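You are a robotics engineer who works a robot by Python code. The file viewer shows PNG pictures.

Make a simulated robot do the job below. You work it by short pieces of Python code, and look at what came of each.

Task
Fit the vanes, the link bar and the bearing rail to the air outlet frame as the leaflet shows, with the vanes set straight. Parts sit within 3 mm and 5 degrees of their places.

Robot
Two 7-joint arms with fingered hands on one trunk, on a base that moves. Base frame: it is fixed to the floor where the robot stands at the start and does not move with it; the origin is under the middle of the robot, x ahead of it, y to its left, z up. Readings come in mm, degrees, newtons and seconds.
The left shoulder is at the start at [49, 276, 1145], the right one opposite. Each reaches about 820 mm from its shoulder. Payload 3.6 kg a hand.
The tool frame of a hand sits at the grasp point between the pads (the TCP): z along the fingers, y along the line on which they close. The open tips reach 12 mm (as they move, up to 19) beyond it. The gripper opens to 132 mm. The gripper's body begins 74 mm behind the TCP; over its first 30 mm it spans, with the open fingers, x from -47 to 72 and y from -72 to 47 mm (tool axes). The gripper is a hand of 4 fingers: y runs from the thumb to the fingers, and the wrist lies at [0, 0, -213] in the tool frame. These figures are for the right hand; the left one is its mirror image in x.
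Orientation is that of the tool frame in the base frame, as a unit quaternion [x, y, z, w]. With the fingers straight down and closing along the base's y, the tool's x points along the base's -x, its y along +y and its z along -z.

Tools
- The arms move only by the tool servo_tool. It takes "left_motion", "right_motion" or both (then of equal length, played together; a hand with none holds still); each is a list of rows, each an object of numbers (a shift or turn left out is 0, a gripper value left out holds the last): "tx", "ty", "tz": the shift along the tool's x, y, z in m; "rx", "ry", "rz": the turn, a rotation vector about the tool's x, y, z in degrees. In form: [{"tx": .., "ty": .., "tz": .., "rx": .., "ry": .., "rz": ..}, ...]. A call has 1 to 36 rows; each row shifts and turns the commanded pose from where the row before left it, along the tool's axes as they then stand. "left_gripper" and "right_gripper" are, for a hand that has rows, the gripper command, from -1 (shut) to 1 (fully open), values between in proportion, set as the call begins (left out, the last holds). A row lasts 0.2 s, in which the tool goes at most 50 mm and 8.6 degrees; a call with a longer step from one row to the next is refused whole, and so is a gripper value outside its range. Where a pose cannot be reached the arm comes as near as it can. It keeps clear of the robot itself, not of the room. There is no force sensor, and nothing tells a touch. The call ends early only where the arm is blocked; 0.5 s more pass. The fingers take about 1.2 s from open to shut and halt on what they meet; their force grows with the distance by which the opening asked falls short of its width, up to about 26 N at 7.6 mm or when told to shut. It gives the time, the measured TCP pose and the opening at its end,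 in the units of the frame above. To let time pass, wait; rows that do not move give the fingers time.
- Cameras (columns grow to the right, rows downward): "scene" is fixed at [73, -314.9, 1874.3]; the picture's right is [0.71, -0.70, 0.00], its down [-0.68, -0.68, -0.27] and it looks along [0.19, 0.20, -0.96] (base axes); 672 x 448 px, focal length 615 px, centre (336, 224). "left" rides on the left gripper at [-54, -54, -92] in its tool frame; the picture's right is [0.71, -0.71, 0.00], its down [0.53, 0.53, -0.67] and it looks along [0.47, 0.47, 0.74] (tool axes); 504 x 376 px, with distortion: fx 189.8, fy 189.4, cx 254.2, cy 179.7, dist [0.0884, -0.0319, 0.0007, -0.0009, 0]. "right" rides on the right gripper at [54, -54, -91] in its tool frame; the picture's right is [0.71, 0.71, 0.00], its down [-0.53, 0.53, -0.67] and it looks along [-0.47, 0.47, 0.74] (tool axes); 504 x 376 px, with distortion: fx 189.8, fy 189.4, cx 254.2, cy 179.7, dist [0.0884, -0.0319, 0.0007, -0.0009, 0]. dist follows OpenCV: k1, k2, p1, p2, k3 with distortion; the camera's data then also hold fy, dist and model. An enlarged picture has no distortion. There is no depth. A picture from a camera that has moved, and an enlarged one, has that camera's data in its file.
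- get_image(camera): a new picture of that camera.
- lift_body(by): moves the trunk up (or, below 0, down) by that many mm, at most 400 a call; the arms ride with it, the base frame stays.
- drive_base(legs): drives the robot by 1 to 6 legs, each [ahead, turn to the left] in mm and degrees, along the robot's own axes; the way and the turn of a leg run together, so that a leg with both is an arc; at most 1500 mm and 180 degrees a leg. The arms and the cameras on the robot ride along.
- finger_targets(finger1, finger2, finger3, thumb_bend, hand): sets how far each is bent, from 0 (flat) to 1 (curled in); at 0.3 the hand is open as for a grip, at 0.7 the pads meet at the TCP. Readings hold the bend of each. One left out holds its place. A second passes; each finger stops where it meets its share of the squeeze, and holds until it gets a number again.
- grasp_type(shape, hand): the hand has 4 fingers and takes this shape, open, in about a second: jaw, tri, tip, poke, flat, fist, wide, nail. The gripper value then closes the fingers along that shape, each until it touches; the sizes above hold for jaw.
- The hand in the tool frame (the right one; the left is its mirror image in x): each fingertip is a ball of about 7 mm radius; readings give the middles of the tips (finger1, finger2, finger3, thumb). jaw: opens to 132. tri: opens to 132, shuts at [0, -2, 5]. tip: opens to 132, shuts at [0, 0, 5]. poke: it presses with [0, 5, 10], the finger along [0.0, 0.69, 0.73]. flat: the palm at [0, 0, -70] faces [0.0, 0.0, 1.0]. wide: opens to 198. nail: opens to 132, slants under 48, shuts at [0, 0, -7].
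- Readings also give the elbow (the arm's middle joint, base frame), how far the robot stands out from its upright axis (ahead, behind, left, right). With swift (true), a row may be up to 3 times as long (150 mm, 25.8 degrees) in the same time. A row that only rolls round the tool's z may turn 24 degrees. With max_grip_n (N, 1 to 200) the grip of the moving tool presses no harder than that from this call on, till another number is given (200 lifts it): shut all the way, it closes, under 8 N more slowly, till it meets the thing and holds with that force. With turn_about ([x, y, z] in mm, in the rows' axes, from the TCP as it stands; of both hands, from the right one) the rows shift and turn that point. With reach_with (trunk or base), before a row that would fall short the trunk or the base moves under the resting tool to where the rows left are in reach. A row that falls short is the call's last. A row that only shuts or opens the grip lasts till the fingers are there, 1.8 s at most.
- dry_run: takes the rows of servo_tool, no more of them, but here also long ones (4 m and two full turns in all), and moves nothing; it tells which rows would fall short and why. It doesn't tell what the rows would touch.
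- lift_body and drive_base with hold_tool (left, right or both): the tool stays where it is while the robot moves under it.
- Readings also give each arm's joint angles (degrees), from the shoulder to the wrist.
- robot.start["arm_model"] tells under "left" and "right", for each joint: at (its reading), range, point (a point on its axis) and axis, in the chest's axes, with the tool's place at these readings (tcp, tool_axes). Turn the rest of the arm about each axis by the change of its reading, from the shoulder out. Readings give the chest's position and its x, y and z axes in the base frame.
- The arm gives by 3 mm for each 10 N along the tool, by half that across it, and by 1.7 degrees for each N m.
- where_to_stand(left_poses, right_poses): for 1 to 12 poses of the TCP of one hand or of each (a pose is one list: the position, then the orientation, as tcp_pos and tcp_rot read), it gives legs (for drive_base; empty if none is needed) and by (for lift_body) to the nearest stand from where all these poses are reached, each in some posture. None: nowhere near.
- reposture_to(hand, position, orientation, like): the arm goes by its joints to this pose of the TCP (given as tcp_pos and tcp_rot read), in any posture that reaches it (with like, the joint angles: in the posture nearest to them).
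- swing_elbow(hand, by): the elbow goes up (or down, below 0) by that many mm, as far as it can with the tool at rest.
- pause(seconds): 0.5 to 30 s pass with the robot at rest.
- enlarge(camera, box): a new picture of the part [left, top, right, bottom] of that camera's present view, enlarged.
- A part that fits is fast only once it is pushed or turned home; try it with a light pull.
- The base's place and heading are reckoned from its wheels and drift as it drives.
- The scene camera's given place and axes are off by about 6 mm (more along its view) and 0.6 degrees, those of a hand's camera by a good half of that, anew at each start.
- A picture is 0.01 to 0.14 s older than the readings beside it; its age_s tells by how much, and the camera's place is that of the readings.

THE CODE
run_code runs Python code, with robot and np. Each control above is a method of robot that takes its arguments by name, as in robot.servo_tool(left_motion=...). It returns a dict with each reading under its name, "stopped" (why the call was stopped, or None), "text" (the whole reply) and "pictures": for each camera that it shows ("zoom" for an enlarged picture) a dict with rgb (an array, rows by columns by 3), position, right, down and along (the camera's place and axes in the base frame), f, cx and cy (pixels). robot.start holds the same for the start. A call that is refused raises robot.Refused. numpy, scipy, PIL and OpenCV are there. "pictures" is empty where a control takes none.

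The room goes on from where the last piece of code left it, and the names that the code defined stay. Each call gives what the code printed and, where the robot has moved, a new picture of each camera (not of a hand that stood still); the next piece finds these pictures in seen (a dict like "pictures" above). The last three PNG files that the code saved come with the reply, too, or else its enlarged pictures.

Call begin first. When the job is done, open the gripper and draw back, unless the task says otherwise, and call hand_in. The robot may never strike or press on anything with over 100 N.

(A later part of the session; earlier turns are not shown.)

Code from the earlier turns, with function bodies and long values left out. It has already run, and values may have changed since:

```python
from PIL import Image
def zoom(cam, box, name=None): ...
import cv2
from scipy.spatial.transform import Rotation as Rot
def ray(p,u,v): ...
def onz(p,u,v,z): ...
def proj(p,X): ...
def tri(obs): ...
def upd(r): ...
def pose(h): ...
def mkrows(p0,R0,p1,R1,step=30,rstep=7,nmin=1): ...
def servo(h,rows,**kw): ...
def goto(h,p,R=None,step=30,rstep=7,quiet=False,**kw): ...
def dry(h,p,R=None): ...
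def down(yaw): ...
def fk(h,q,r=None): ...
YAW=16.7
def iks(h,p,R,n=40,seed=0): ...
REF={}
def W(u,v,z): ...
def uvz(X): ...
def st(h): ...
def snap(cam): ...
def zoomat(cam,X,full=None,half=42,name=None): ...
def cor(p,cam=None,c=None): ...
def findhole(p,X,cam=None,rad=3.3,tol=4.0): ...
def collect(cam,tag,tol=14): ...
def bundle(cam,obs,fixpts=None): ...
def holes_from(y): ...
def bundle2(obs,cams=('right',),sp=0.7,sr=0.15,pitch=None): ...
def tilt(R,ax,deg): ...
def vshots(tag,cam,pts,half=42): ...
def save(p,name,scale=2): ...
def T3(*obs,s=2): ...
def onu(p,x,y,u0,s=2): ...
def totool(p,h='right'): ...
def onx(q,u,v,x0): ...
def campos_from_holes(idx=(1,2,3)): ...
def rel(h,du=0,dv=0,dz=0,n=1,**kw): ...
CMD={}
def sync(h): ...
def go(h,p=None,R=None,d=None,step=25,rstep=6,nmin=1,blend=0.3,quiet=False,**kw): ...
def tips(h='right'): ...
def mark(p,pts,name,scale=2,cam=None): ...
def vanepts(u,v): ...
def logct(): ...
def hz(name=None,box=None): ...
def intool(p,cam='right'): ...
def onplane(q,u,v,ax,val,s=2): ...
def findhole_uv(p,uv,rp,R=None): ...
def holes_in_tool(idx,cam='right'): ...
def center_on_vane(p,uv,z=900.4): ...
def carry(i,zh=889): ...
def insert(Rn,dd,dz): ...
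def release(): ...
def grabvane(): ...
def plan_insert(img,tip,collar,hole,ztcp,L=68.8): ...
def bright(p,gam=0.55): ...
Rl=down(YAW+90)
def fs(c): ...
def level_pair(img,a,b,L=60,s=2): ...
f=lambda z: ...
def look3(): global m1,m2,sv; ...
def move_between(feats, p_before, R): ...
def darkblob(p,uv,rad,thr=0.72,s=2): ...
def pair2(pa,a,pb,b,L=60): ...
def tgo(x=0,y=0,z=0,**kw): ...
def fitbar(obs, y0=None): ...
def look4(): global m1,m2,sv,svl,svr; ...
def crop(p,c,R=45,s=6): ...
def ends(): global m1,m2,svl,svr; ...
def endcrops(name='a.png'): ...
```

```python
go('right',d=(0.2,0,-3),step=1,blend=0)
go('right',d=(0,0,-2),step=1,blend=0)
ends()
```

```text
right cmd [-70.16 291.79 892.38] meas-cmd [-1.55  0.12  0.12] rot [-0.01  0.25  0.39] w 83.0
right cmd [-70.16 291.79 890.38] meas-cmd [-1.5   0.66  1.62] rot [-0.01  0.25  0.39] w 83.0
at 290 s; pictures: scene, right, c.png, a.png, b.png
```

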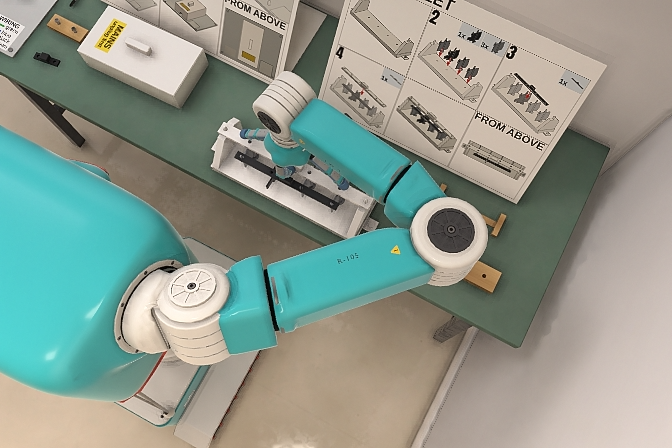

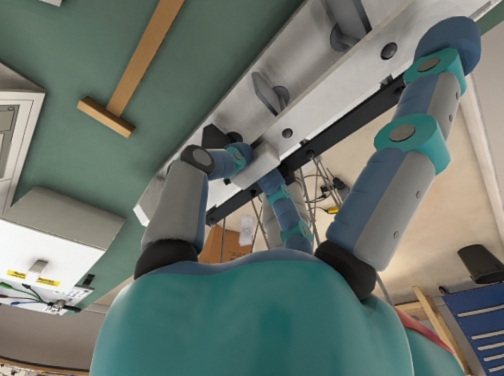

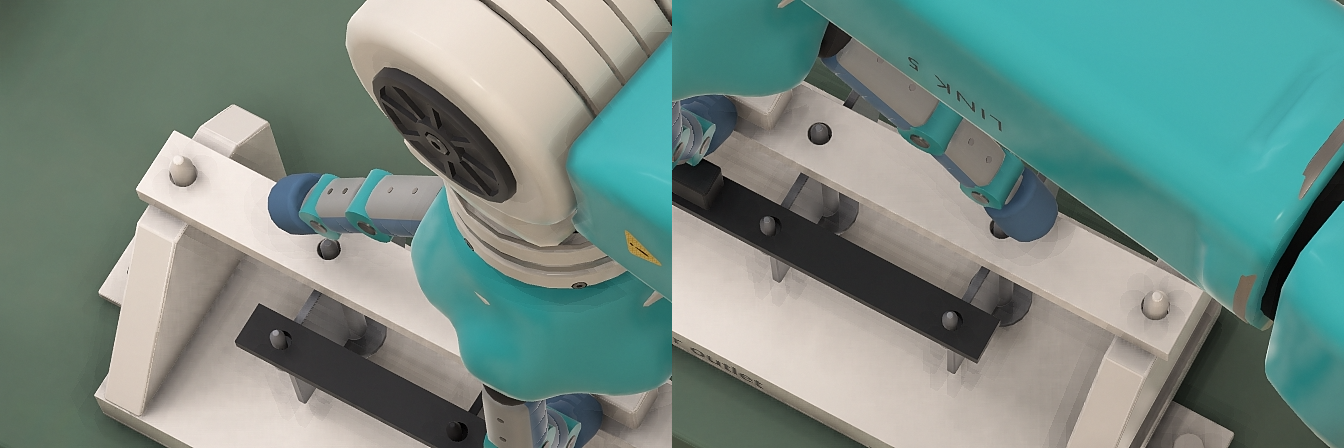

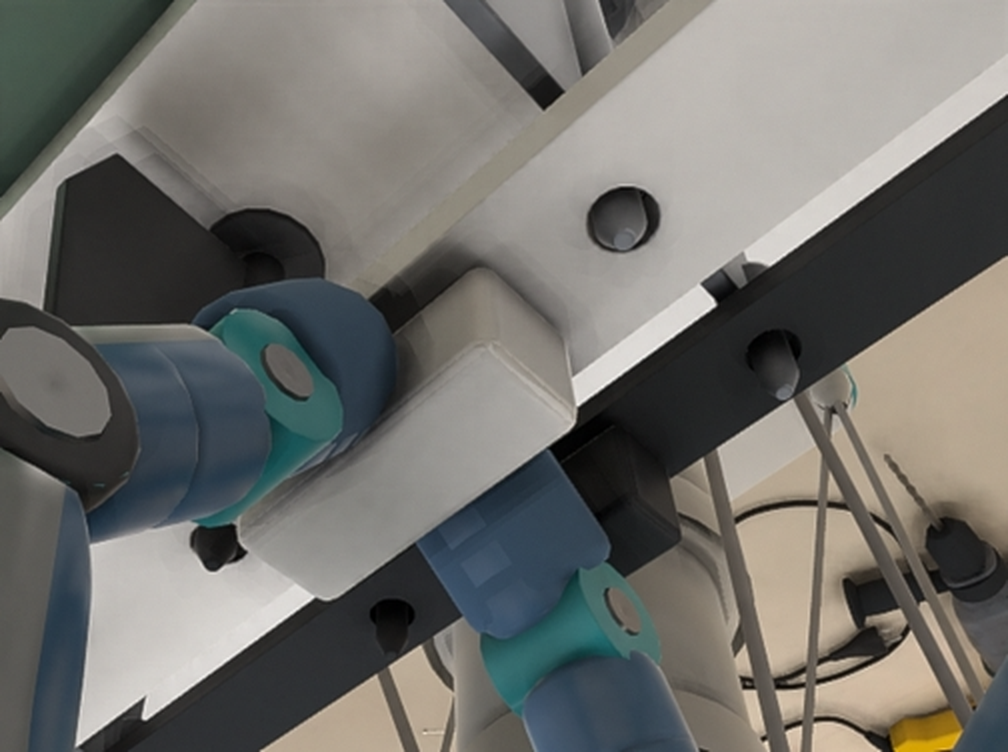

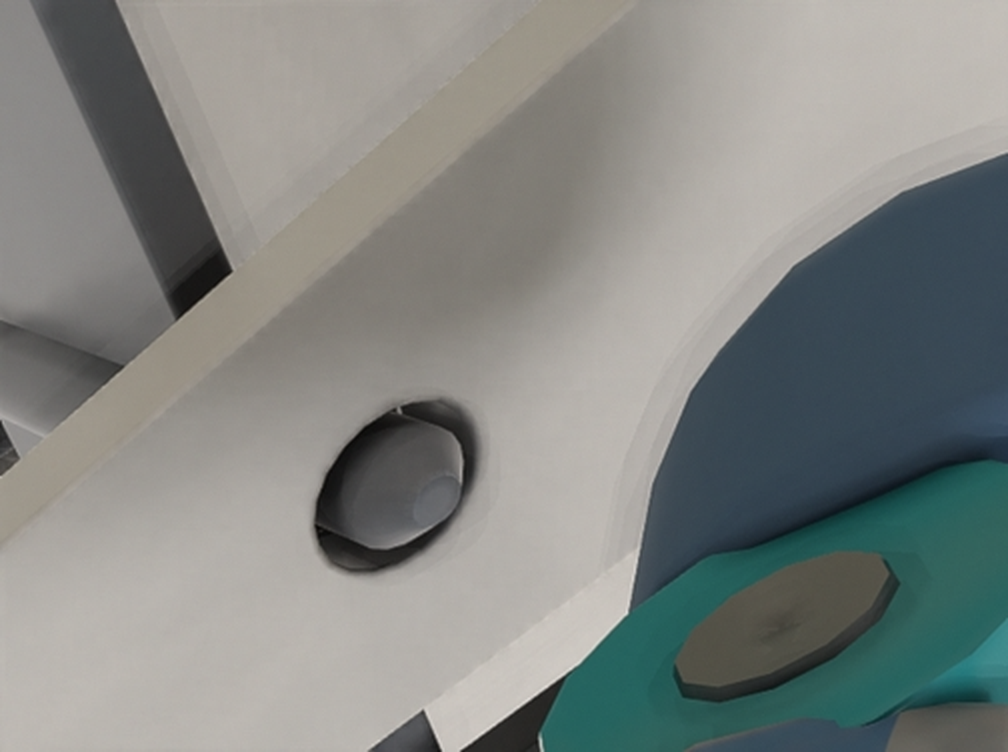

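```python
endcrops('a.png')
go('right',d=(0,0,-2),step=0.7,blend=0); tips()
m1=hz('b.png')
svl=zoom('scene',[195,100,307,175]);svr=zoom('scene',[285,150,397,225]);svl['cam']=svr['cam']='scene'
endcrops('c.png')
```

```text
right cmd [-70.16 291.79 888.38] meas-cmd [-0.83  0.86  3.02] rot [-0.08  0.16  0.39] w 83.0
[[95.5, 0.3, -10.6], [-0.5, 9.9, 5.4], [-96.7, 0.2, -9.1], [-0.3, -10.5, 4.2]] 83.0
at 291 s; pictures: scene, a.png, b.png, c.png
```

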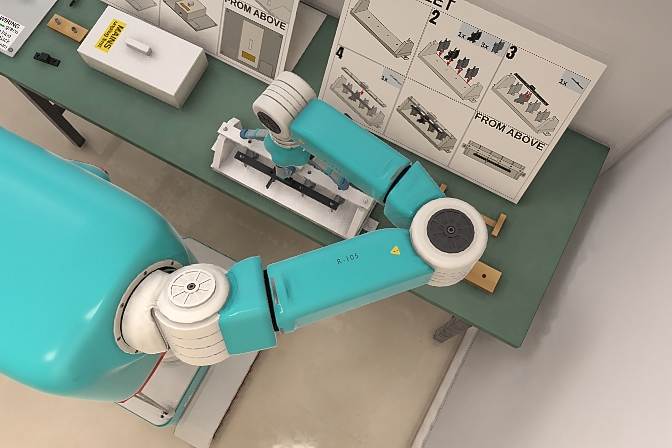

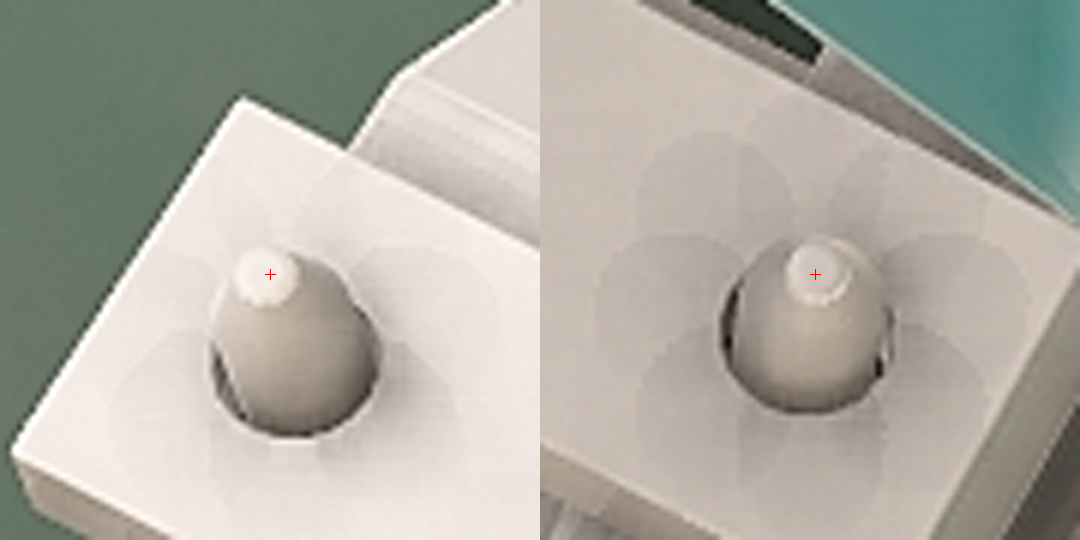

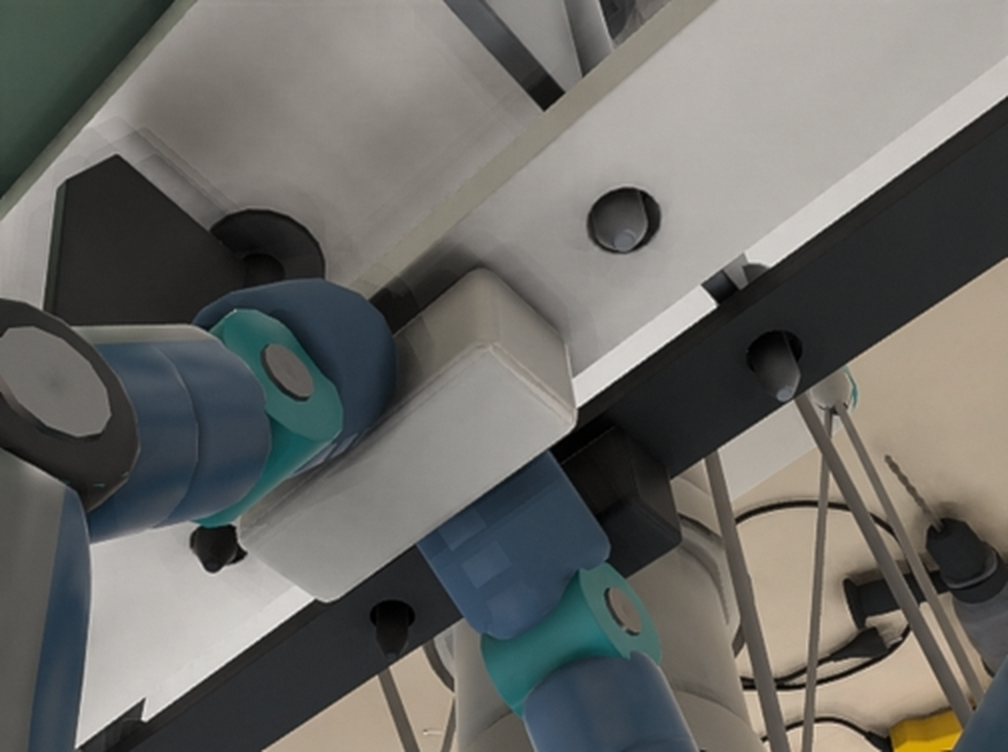

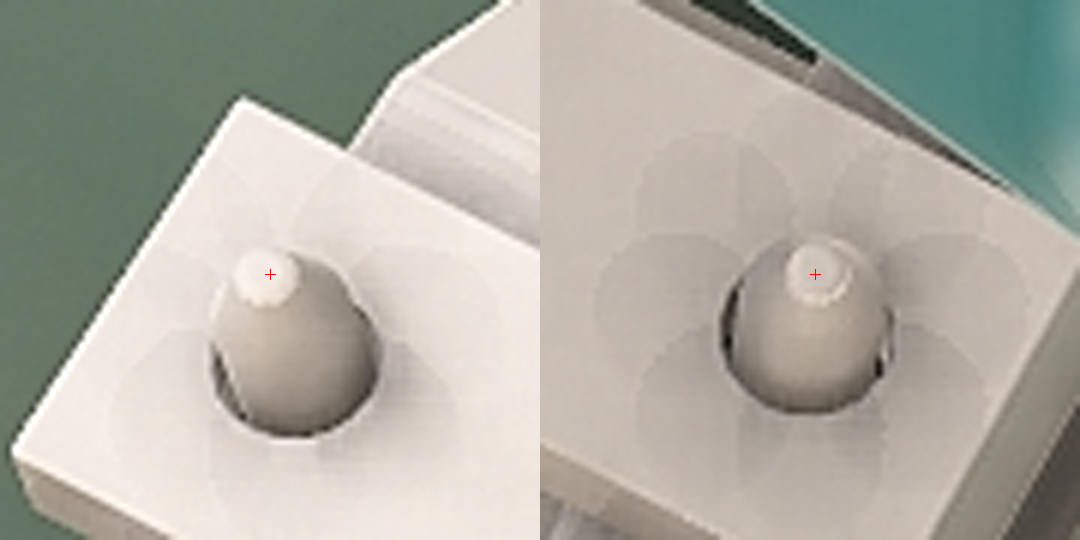

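```python
go('right',d=(0,0.3,2.8),step=1,blend=0)
r=upd(robot.finger_targets(hand='right',finger1=0,finger3=0,finger2=0.645,thumb_bend=0.635)); tips()
m1=hz('a.png')
go('right',d=(0,0,25),step=6,blend=0)
go('right',d=(0,0,45),R=Rl); tips()
go('right',W(-330,320,980),Rl); st('right')
sv=zoom('scene',[205,110,385,230]); sv['cam']='scene'; save(sv,'b.png',1.5)
svl=zoom('scene',[200,112,312,187]);svr=zoom('scene',[275,160,387,235]);svl['cam']=svr['cam']='scene'
Image.fromarray(np.hstack([svl['rgb'],svr['rgb']])).save('c.png')
```

```text
right cmd [-70.16 292.09 891.18] meas-cmd [-0.64  0.61  0.42] rot [0.01 0.09 0.39] w 83.0
[[101.0, -0.2, -13.3], [0.7, 17.0, 6.8], [-99.4, 0.0, -12.6], [0.2, -17.8, 5.6]] 89.7
right cmd [-70.16 292.09 916.18] meas-cmd [ 1.09  0.4  -0.18] rot [-0.08  0.16  0.39] w 89.7
right cmd [-70.16 292.09 961.18] meas-cmd [ 0.94  1.61 -2.28] rot [ 0.04  0.25 -0.19] w 89.7
[[101.0, -0.2, -13.3], [0.4, 16.0, 5.8], [-99.4, 0.0, -12.6], [0.2, -17.8, 5.6]] 89.7
right cmd [-330.  320.  980.] meas-cmd [-1.88 -1.64 -0.6 ] rot [ 0.04  0.25 -0.19] w 89.7
right uvz [-331.88  318.36  979.4 ] q [59.3, 103.4, -56.1, 110.7, -75.6, 84.6, 25.5] elbow uvz [-429.86   43.61 1210.8 ] chest z 1123.8
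at 298 s; pictures: scene, right, a.png, b.png, c.png
```

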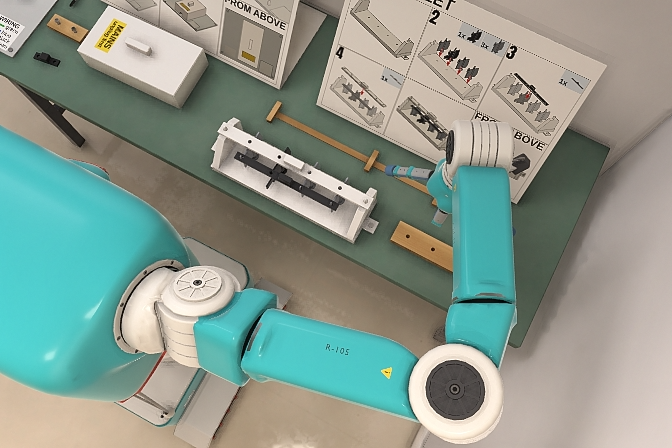

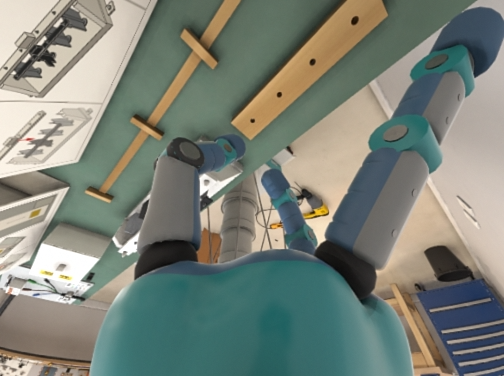

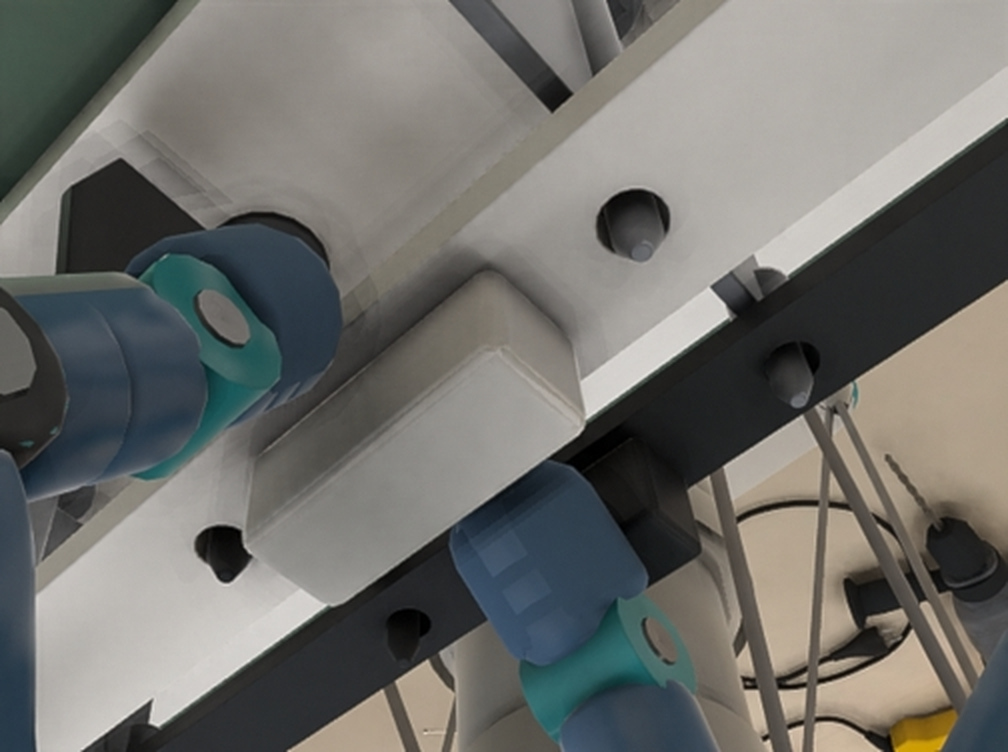

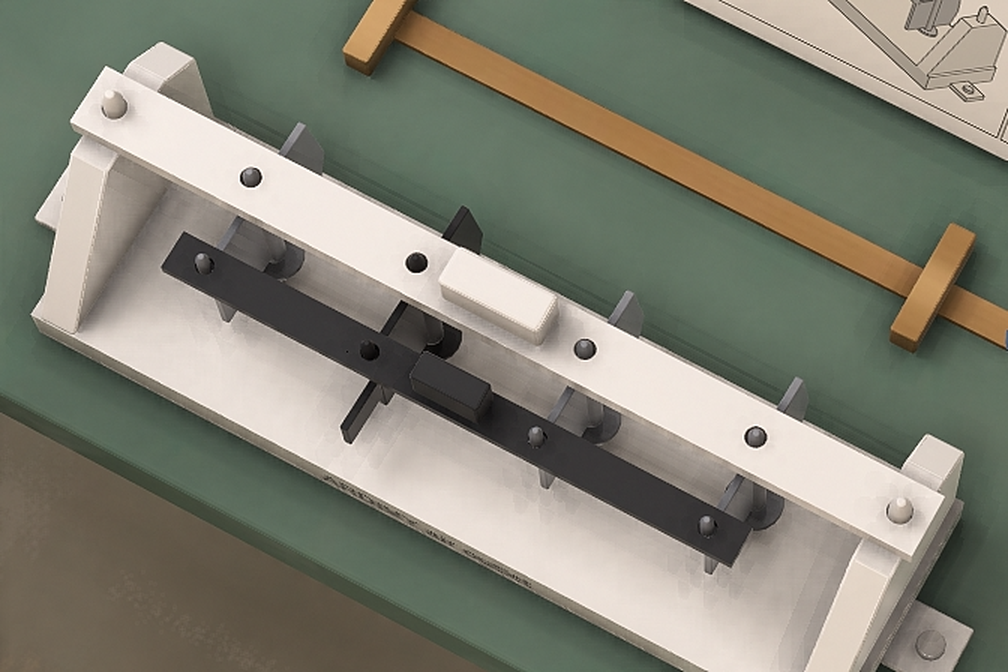

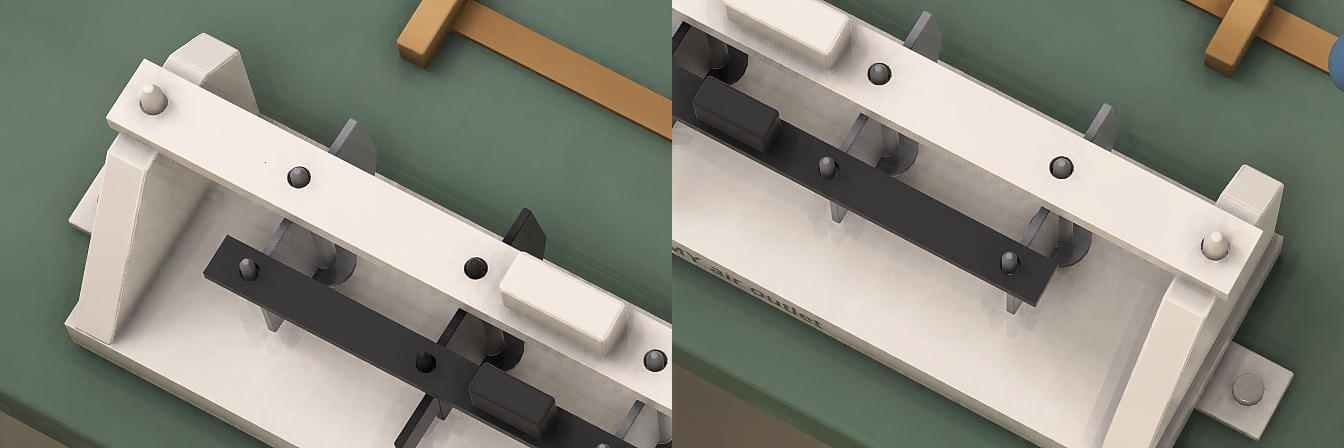

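```python
L_,R_=cor(svl),cor(svr)
ax=[onz(L_,298,174,882.7),onz(L_,474.5,264,882.7),onz(R_,879-672,70,882.7),onz(R_,1061-672,163,882.7)]
ck=[onz(L_,247,262,876.5),onz(L_,423.5,356,876.5),onz(R_,826-672,161,876.5),onz(R_,1008.5-672,256,876.5)]
for a_,c_ in zip(uvz(ax),uvz(ck)): print(a_,c_,'angle',round(np.degrees(np.arctan2(a_[0]-c_[0],a_[1]-c_[1]))-0.3,1))
Rs=tilt(down(YAW+25),[1,1,0],-38);ps_=W(-315,262,890)
print('tool z',uvz(Rs.apply([0,0,1])),'cam',uvz(ps_+Rs.apply([56,-56,-99])),'wrist',uvz(ps_+Rs.apply([0,0,-213])))
for t in ([101,0,-13],[-100,0,-13],[0,45,-37],[0,-45,-37],[75,-75,-99]): print(uvz(ps_+Rs.apply(t)))
dry('right',ps_,Rs)
for q,e in sorted(iks('right',ps_,Rs,14),key=lambda t:t[0][0]):
    if q[5]>0: print(q.round(0),uvz(e).round(0))
```

```text
[ 19.85 291.56 882.7 ] [ 20.54 262.32 876.5 ] angle -1.6
[-39.8  292.23 882.7 ] [-39.67 262.13 876.5 ] angle -0.5
[-100.03  292.72  882.7 ] [-99.16 262.84 876.5 ] angle -2.0
[-159.82  293.33  882.7 ] [-159.3   263.22  876.5 ] angle -1.3
tool z [ 0.58  0.21 -0.79] cam [-430.92  219.81  919.26] wrist [-438.23  217.15 1057.85]
[-350.98  172.9   856.27]
[-294.34  344.77  943.78]
[-301.96  232.88  938.75]
[-370.85  275.53  899.57]
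[-450.82  212.57  902.71]
every row is in reach
right fingertips at the last pose, as now bent (base frame): [[268.0, -286.0, 858.0], [331.0, -212.0, 894.0], [415.0, -181.0, 943.0], [355.0, -232.0, 879.0]]
[-15.  61.  28. 109. -79.  91.  72.] [-417.  -63.  987.]
[-14.  60.  28. 109. -79.  92.  72.] [-415.  -61.  982.]
[-13. 121. -29. 109.  -7.  43.  20.] [-413.   18. 1266.]
[ 60. 115. -94. 112. -29.  46.  37.] [-432.  -14. 1232.]
at 298 s; pictures: scene
```

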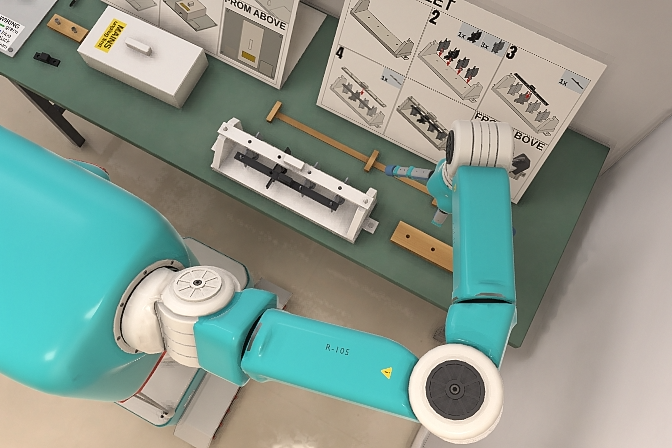

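```python
r=upd(robot.finger_targets(hand='right',finger1=0,finger3=0,finger2=0.4,thumb_bend=0.4))
go('right',W(-315,262,970),Rs); st('right')
go('right',W(-315,262,892),Rs,step=12); st('right')
full=snap('right');full['cam']='right'
z1=zoomat('right',W(-205,288,872),full,half=42)
z2=zoomat('right',W(-60,275,860),full,half=50)
Image.fromarray(z1['rgb'][::-1,::-1]).resize((1008,752),Image.LANCZOS).save('a.png')
Image.fromarray(z2['rgb'][::-1,::-1]).resize((1008,752),Image.LANCZOS).save('b.png')
```

```text
right cmd [-315.  262.  970.] meas-cmd [0.77 1.   0.  ] rot [ 0.04 -0.12 -0.08] w 102.5
right uvz [-314.23  263.    970.  ] q [52.5, 123.4, -75.5, 112.9, -26.6, 55.9, 43.4] elbow uvz [-416.51  -43.   1263.5 ] chest z 1121.7
right cmd [-315.  262.  892.] meas-cmd [ 0.29  1.9  -1.7 ] rot [ 0.11 -0.26  0.04] w 102.5
right uvz [-314.71  263.9   890.3 ] q [47.3, 115.6, -81.7, 111.2, -26.1, 46.0, 34.9] elbow uvz [-433.39  -12.15 1233.3 ] chest z 1121.7
at 304 s; pictures: scene, right, a.png, b.png
```

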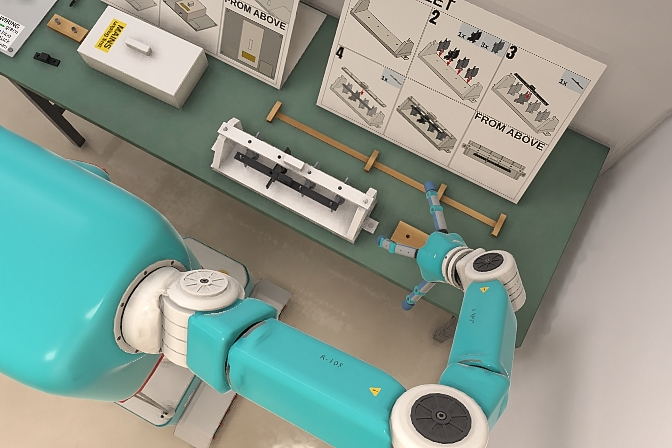

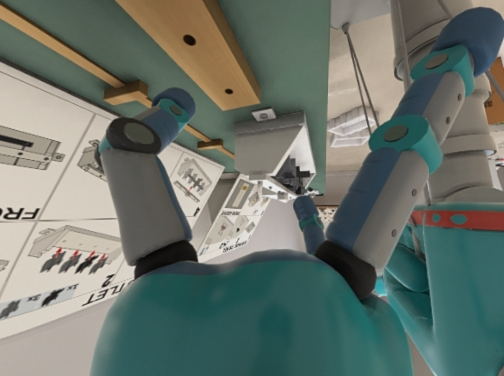

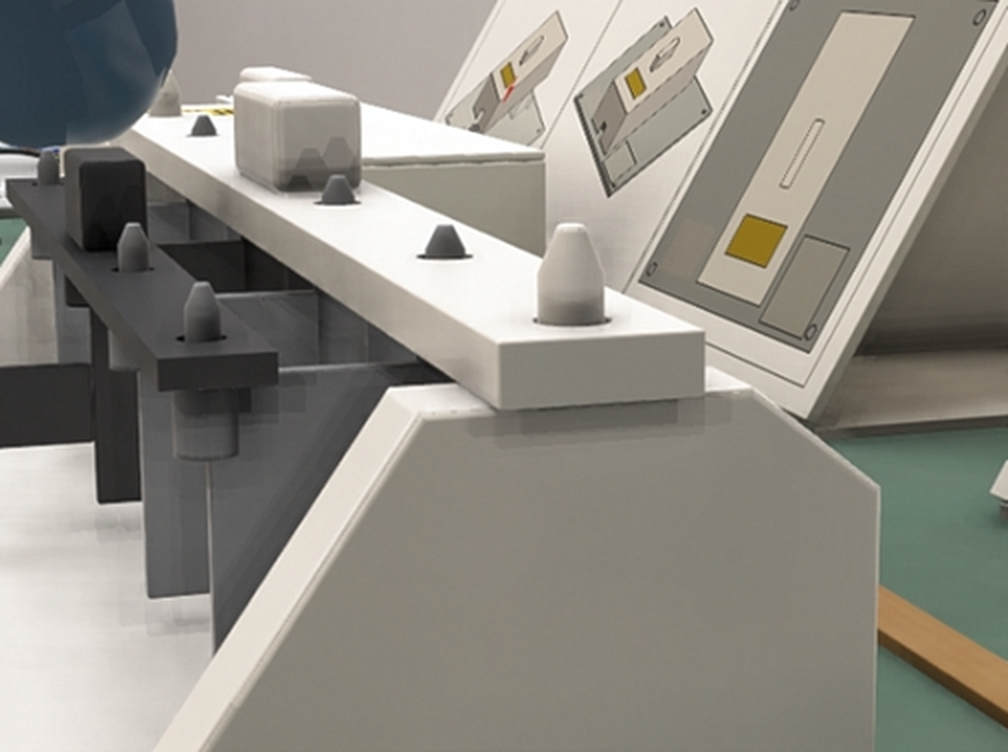

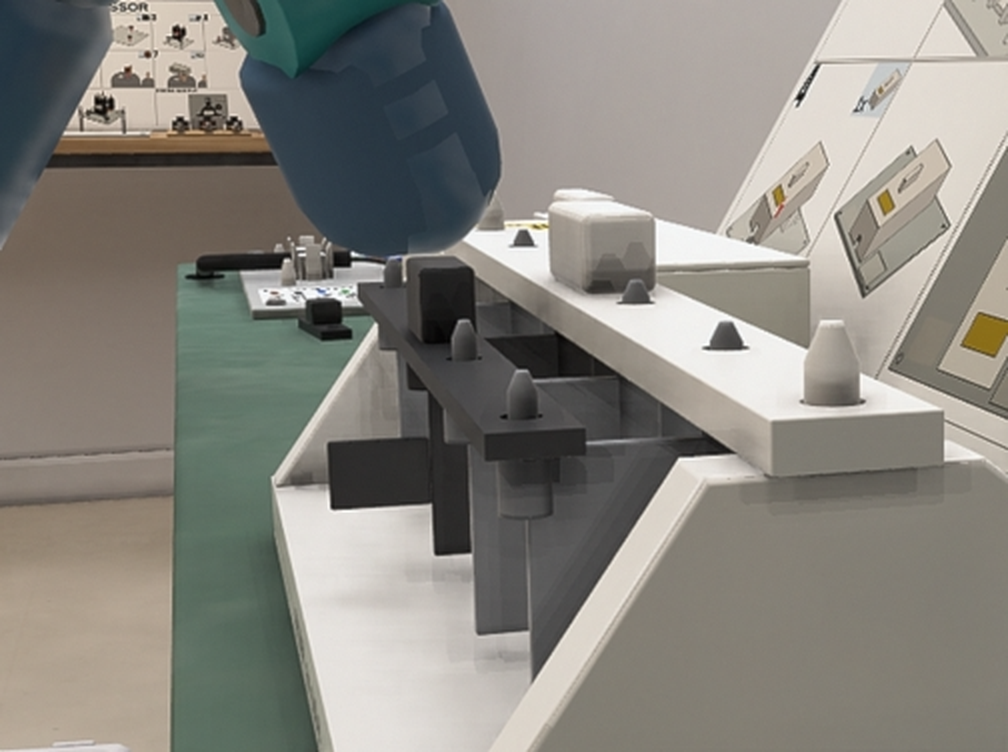

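```python
go('right',W(-315,262,1000),Rs,step=15,quiet=True)
go('right',W(-320,270,1060),Rl,quiet=True)
r=upd(robot.grasp_type(shape='jaw',hand='right')); tips(); st('right')
r=upd(robot.pause(seconds=3))
sv=zoom('scene',[205,110,385,230]); sv['cam']='scene'; save(sv,'a.png',1.5)
now=snap('scene')['rgb'].astype(float);ref=REF['scene']['rgb'].astype(float)
for n,(x0,y0,x1,y1) in dict(box=(130,20,215,110),leaflet=(320,0,440,130),leaflet2=(215,0,300,90),rest=(260,95,380,175),rack=(388,218,410,248)).items():
    print(n,np.round(cv2.phaseCorrelate(ref[y0:y1,x0:x1].mean(2),now[y0:y1,x0:x1].mean(2))[0],2))
```

```text
[[73.7, 0.2, 4.6], [0.2, 72.7, 4.9], [-73.9, -0.5, 4.4], [0.1, -71.7, 6.0]] 130.4
right uvz [-319.62  268.79 1059.5 ] q [61.0, 113.6, -46.1, 117.0, -65.4, 92.5, 26.5] elbow uvz [-426.62   -0.62 1246.3 ] chest z 1121.8
box [-0.02  0.08]
leaflet [-0.02  0.48]
leaflet2 [-0.01 -0.01]
rest [0.03 0.17]
rack [ 0.09 -1.13]
at 313 s; pictures: scene, right, a.png
```

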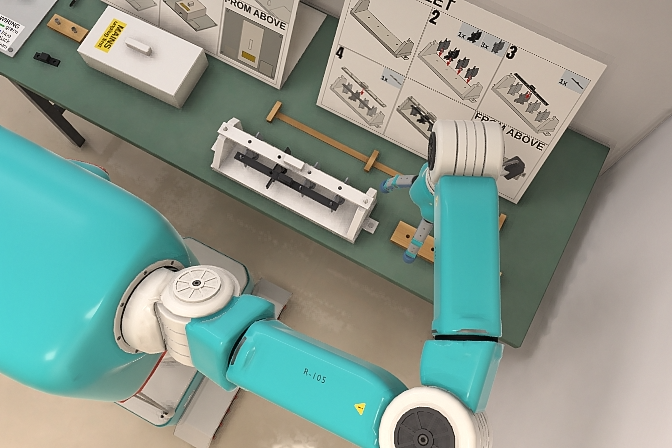

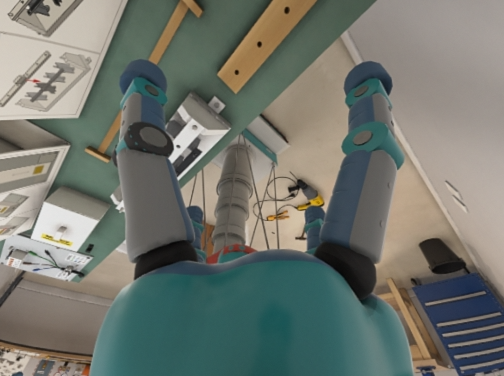

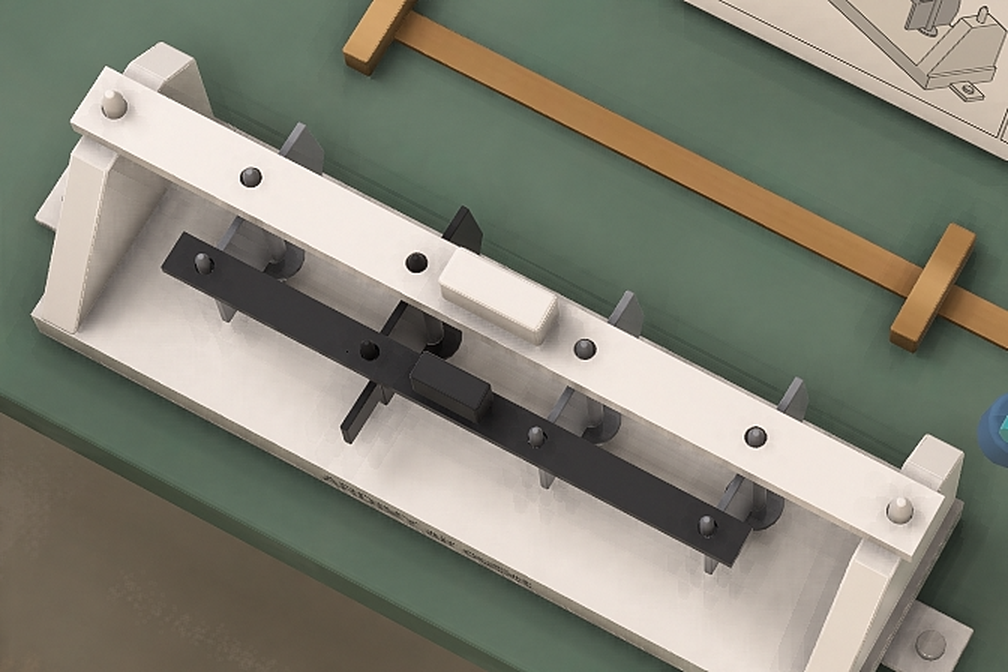

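Request:
hand_in()

```text
Handed in.
```

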